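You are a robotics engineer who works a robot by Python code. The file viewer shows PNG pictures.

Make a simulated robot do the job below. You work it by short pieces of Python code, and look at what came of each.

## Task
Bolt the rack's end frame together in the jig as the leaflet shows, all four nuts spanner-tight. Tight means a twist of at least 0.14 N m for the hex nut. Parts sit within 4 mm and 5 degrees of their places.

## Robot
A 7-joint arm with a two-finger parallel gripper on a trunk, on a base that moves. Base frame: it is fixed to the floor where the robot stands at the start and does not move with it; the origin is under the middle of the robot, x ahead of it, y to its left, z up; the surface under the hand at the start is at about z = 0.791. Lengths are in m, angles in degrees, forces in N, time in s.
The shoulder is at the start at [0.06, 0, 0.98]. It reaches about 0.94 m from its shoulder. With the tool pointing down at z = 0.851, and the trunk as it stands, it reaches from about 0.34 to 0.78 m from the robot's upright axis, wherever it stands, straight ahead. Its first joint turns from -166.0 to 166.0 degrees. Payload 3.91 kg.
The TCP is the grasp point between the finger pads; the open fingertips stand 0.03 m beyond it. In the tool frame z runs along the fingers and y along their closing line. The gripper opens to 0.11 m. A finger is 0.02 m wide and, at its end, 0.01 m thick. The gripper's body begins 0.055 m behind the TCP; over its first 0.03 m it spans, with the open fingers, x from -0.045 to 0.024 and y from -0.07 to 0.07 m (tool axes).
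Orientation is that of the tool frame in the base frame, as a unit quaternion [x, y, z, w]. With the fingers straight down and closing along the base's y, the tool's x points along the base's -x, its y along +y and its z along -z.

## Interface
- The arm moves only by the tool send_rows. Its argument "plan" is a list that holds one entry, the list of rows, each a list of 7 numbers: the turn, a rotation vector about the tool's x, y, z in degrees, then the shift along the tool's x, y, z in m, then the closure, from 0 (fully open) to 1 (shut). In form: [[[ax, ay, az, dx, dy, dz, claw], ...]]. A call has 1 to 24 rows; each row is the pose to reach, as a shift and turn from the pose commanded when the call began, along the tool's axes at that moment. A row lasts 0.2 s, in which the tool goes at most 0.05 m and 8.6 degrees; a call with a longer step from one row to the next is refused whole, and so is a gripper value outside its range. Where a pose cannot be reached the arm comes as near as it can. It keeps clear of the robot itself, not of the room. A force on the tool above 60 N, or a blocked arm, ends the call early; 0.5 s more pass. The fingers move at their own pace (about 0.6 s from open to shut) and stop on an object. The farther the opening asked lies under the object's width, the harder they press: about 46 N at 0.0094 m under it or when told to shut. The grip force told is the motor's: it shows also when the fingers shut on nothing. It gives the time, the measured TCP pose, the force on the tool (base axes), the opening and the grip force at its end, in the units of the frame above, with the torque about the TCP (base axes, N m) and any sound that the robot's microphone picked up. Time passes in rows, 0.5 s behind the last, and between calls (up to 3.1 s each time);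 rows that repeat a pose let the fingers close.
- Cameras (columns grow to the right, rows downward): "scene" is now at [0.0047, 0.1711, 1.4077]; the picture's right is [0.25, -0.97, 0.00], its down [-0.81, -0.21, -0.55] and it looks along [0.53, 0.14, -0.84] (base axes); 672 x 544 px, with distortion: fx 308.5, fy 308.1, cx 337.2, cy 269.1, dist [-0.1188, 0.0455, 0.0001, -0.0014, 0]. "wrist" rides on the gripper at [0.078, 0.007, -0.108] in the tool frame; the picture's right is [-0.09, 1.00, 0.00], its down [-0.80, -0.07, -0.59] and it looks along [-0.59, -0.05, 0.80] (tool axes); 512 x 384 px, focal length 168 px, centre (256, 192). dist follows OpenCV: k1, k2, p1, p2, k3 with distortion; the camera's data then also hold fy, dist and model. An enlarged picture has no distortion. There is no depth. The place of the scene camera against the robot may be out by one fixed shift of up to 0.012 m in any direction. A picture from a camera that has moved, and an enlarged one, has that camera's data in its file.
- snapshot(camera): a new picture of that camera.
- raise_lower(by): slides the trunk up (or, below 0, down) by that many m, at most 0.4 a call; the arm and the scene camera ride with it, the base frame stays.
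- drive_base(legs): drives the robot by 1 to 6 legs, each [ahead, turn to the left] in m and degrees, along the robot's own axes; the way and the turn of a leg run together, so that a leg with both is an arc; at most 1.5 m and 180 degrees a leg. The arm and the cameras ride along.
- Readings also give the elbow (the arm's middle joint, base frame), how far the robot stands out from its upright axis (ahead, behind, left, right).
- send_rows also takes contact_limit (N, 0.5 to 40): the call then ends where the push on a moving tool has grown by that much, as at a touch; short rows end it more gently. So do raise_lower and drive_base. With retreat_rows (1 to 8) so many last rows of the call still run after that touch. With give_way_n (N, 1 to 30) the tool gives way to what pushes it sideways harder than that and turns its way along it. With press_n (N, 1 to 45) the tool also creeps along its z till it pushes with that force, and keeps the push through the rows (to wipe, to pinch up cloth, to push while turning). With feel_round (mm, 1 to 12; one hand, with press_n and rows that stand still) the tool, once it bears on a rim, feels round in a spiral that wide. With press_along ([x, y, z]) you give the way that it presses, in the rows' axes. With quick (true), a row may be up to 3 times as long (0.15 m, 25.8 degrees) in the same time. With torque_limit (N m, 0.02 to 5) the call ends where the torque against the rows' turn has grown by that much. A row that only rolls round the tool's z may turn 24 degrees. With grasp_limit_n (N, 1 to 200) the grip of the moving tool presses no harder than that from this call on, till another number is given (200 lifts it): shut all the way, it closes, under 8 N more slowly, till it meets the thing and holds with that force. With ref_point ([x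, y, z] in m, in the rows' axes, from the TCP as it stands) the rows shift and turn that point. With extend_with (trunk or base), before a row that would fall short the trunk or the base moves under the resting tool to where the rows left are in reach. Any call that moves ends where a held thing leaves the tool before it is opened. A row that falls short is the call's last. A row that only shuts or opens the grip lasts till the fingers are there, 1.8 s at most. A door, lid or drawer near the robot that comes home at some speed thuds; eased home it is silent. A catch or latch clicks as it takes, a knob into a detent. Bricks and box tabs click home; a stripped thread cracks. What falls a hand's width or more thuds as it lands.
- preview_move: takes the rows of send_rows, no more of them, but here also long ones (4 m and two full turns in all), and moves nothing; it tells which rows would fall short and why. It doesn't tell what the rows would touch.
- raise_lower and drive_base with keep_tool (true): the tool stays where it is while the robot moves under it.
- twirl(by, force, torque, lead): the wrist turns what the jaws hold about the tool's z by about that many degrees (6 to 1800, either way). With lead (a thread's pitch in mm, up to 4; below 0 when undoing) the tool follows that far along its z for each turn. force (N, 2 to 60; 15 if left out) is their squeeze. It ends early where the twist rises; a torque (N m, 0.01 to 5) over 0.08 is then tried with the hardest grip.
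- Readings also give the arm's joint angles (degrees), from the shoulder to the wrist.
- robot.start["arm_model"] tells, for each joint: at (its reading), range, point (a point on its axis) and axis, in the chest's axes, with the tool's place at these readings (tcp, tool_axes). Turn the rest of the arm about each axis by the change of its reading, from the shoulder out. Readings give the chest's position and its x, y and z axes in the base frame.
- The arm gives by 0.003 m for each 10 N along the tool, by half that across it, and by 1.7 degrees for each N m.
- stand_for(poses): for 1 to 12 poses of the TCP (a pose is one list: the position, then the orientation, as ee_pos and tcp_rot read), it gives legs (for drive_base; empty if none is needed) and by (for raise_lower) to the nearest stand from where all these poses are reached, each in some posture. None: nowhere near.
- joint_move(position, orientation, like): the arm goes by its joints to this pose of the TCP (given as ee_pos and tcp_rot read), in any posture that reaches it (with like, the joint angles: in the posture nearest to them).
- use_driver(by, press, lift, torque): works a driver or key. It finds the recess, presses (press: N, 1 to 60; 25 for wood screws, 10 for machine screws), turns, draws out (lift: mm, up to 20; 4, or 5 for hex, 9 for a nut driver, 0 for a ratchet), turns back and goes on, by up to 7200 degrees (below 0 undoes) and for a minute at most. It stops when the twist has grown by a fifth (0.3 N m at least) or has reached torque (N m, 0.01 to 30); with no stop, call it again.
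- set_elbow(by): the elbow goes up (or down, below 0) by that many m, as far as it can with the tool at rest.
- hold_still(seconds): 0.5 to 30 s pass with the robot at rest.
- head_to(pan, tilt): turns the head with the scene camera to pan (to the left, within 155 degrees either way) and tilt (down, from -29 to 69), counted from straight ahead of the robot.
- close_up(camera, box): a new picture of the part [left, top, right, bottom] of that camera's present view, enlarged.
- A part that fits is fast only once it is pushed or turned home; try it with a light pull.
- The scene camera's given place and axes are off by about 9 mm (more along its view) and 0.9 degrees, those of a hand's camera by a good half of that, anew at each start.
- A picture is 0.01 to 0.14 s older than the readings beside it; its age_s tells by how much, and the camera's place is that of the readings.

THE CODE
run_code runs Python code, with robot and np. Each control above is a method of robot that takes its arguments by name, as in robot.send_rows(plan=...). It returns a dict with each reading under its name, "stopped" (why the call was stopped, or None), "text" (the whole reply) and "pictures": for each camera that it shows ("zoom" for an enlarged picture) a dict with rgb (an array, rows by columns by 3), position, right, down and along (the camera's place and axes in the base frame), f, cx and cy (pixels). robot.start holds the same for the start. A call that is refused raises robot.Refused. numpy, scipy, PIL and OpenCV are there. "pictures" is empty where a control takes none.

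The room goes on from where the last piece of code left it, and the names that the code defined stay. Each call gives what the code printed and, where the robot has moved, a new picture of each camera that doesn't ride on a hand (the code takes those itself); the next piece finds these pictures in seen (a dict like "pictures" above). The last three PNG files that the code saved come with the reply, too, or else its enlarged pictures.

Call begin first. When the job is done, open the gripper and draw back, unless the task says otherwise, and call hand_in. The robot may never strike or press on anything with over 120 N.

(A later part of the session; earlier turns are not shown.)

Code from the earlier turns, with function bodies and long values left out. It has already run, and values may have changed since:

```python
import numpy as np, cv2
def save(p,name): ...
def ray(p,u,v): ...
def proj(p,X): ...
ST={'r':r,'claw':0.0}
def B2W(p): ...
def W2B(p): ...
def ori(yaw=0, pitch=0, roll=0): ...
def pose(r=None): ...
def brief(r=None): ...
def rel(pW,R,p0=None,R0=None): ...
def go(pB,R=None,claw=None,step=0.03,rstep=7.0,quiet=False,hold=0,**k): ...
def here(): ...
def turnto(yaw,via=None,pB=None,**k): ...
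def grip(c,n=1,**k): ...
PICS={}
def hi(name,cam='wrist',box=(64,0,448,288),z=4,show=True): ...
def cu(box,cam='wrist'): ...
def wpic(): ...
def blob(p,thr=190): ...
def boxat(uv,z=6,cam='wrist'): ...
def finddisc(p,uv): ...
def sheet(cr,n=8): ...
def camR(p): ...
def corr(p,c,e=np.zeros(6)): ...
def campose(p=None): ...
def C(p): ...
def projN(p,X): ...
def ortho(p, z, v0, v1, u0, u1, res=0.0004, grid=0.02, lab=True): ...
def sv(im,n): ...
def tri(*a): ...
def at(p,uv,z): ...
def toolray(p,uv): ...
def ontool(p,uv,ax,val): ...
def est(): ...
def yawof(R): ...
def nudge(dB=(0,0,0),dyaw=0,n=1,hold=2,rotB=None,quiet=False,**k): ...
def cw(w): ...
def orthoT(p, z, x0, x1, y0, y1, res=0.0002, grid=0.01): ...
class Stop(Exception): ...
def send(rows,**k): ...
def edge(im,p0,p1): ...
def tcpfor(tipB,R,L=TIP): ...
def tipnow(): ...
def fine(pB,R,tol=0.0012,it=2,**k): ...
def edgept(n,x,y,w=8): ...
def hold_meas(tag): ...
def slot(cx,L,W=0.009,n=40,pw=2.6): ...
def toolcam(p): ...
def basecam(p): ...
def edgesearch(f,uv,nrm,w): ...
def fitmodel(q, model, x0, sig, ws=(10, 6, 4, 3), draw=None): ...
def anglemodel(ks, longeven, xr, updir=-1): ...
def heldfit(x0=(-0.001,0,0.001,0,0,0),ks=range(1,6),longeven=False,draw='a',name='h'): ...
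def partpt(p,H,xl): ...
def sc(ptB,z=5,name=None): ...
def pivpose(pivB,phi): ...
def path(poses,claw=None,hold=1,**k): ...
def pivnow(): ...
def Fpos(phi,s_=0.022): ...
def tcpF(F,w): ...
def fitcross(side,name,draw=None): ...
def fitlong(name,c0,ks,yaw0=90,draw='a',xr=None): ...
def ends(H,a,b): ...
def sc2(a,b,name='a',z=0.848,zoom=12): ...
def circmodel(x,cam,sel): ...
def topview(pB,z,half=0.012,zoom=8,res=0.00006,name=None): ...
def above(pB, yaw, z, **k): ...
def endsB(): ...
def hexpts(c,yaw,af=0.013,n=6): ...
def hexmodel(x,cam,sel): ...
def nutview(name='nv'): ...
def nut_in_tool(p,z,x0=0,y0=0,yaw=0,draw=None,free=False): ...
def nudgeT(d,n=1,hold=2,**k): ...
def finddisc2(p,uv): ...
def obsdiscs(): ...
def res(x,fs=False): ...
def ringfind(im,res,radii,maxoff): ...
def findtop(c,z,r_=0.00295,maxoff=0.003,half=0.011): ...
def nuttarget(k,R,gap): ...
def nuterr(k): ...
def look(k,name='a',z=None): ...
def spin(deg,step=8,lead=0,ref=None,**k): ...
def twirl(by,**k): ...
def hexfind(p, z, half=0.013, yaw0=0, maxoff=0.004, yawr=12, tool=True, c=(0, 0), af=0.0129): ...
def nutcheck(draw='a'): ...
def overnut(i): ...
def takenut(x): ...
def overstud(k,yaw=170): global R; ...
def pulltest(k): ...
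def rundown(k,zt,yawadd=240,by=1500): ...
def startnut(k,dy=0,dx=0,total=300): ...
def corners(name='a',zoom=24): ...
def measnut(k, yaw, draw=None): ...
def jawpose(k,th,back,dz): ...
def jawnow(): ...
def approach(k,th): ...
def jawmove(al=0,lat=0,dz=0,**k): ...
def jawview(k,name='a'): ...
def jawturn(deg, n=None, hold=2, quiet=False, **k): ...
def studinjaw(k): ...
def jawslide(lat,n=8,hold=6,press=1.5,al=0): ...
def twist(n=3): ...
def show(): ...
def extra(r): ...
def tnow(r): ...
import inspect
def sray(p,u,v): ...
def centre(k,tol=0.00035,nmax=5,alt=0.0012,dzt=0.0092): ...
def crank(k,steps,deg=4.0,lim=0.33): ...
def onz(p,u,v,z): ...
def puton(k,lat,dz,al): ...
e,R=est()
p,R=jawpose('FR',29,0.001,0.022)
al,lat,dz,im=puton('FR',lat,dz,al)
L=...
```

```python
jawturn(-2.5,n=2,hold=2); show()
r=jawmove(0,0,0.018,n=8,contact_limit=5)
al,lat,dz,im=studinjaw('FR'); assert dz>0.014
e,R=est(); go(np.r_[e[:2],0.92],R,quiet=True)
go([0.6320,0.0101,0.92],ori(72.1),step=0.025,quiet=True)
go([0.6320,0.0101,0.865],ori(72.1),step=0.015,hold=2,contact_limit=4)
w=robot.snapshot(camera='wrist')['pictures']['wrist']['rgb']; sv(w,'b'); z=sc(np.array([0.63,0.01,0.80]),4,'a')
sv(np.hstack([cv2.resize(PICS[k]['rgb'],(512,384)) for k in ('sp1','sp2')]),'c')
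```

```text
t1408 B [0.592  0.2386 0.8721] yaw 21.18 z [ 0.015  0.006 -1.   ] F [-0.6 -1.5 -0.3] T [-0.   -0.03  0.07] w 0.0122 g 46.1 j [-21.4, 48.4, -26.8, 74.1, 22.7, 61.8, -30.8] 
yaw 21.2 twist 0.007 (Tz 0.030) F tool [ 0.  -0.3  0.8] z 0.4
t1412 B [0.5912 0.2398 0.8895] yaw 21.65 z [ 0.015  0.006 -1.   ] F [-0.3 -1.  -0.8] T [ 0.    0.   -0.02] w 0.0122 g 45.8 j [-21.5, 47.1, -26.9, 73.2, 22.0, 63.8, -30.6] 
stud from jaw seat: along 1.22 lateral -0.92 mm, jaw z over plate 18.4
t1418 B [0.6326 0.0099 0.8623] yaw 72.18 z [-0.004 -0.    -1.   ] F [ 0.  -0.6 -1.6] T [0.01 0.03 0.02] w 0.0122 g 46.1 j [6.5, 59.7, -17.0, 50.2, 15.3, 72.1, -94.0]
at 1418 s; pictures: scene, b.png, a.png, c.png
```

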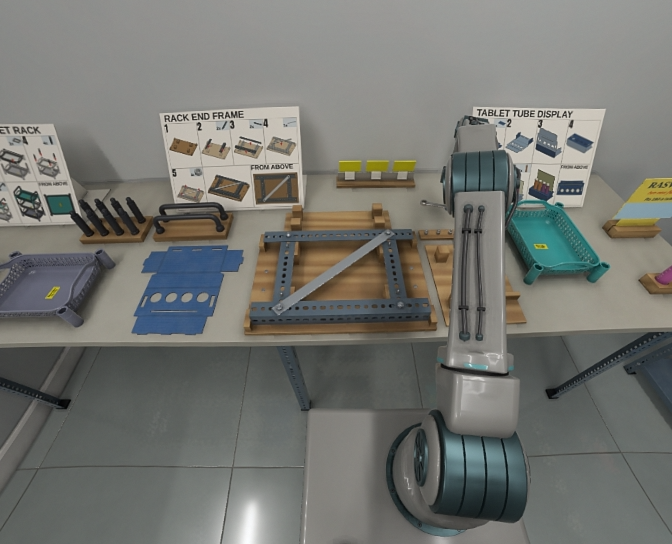

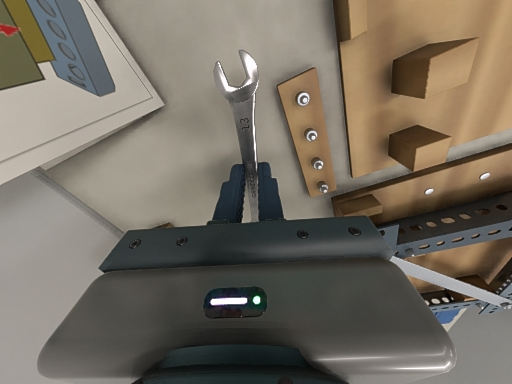

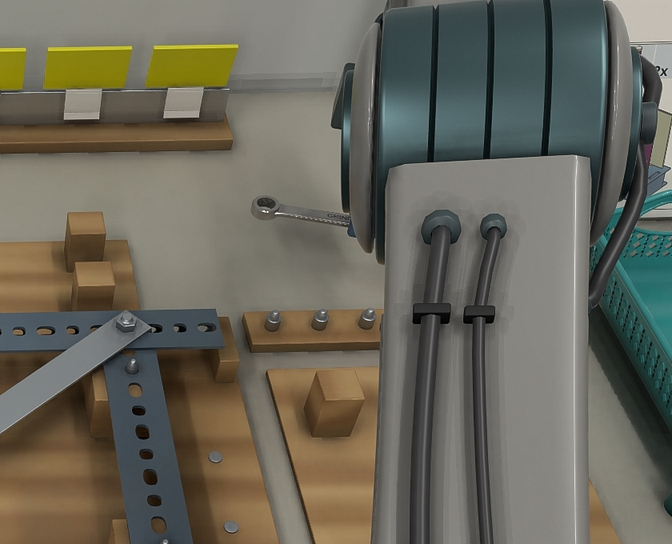

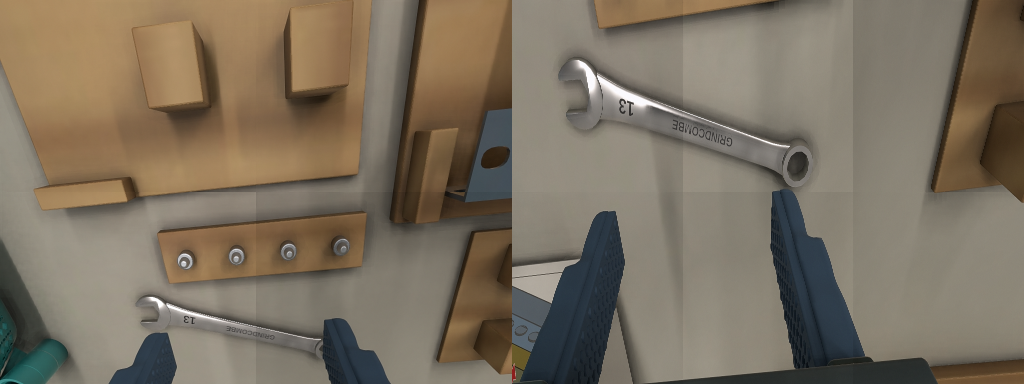

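```python
go([0.6320,0.0101,0.820],ori(72.1),step=0.008,hold=2,contact_limit=4)
r=go([0.6320,0.0101,0.8085],ori(72.1),step=0.001,contact_limit=3)
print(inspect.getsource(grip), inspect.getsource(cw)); print(robot.hold_still(seconds=0.6)['mean force'])
w=robot.snapshot(camera='wrist')['pictures']['wrist']['rgb']; sv(w,'b')
```

```text
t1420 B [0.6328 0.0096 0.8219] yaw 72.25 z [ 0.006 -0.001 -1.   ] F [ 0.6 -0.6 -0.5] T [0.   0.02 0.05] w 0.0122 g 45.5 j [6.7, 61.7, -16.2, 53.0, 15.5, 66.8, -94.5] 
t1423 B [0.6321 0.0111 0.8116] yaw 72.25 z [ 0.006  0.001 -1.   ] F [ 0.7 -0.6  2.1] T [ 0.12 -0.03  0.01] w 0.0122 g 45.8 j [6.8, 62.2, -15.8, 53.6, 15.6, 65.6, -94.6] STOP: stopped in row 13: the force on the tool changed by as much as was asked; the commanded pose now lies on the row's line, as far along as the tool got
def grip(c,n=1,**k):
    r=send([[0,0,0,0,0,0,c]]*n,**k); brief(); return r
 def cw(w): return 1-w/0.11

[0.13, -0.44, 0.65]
at 1424 s; pictures: scene, b.png
```

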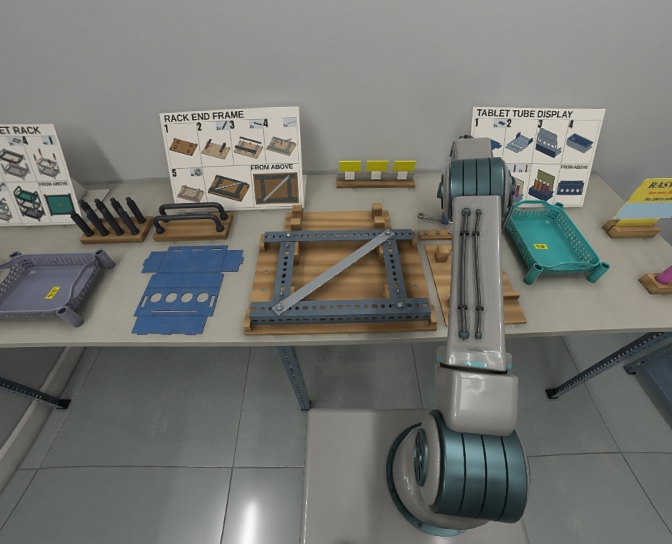

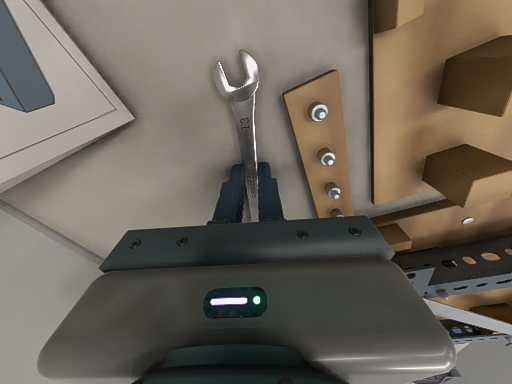

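```python
r=robot.send_rows(plan=[[[0,0,0,0,0,0,cw(0.03)]]*2]); ST['r']=r; ST['claw']=cw(0.03); print(r['stopped'],r['gripper_width'],r['ft_force'])
r=nudge((0,0,0.05),n=6,hold=1); nudge((0,0,0.06),n=3,hold=1)
w=robot.snapshot(camera='wrist')['pictures']['wrist']['rgb']; sv(w,'b')
```

```text
None 0.0306 [-0.5, -0.2, 0.5]
t1426 B [0.633  0.0104 0.8596] yaw 72.18 z [-0.003  0.001 -1.   ] F [ 0.2 -0.4  0.5] T [ 0.03  0.02 -0.03] w 0.0306 g 0.0 j [7.1, 59.7, -15.9, 50.3, 14.5, 71.7, -93.7] 
t1428 B [0.6324 0.0099 0.9216] yaw 72.18 z [-0.003  0.001 -1.   ] F [-0.5 -0.3 -0.6] T [0.02 0.01 0.  ] w 0.0306 g 0.0 j [7.6, 57.0, -15.7, 45.4, 13.5, 79.1, -92.8]
at 1428 s; pictures: scene, b.png
```

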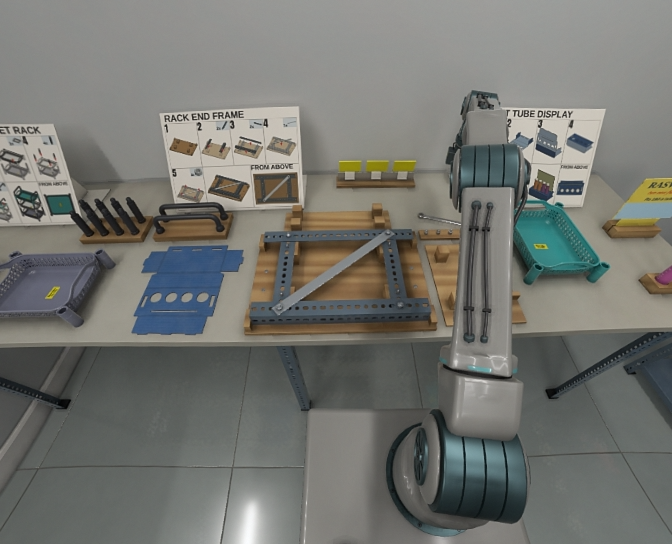

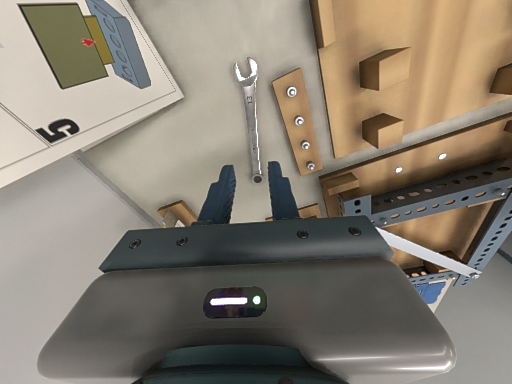

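```python
go([0.55,0.01,1.0],ori(72.1),step=0.025,quiet=True)
go([0.45,-0.06,1.03],ori(30),claw=0.0,step=0.025,hold=3)
corners('a')
p1=cu([236,195,446,345],'scene'); p2=cu([156,100,306,215],'scene')
sv(p1['rgb'],'b'); sv(p2['rgb'],'c')
```

```text
t1431 B [ 0.4491 -0.0581  1.0347] yaw 29.95 z [ 0.  0. -1.] F [-0.5  0.4  0.3] T [ 0.    0.02 -0.03] w 0.1099 g 0.1 j [5.5, 27.3, -29.3, 82.7, 13.7, 73.4, -67.5]
at 1431 s; pictures: scene, a.png, b.png, c.png
```

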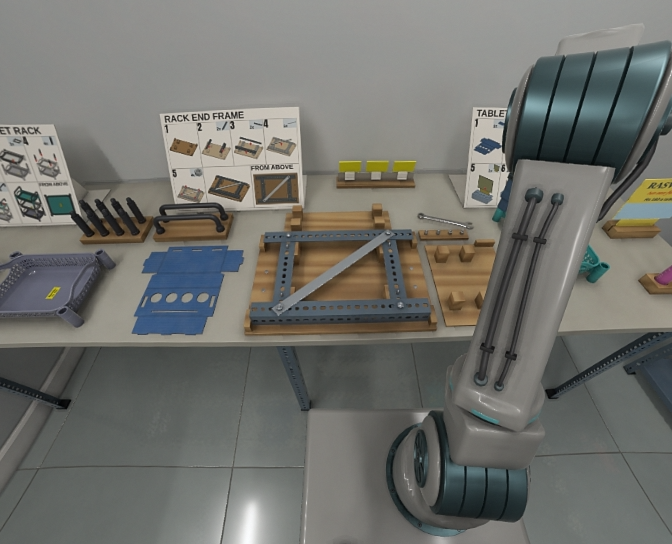

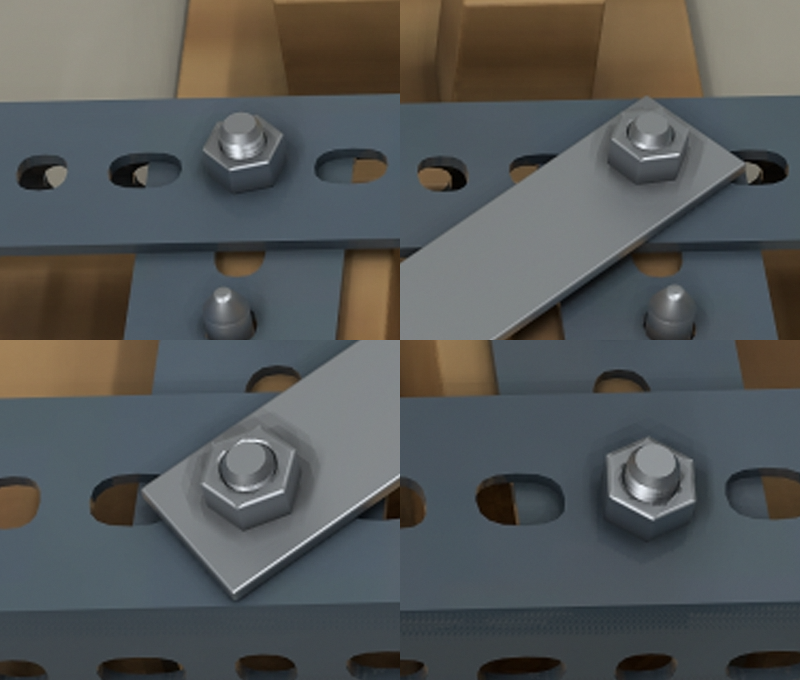

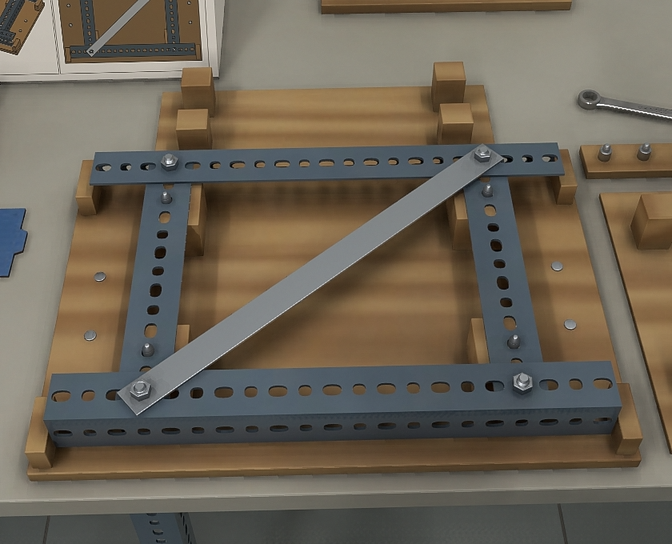

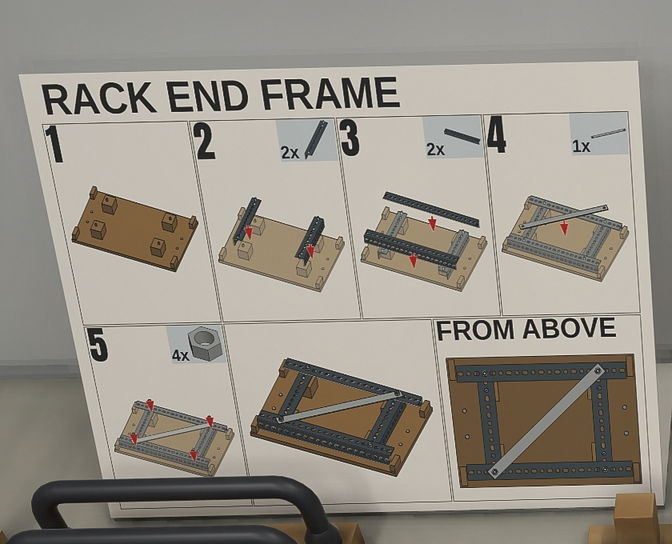

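Request:
hand_in()

```text
Handed in.
```

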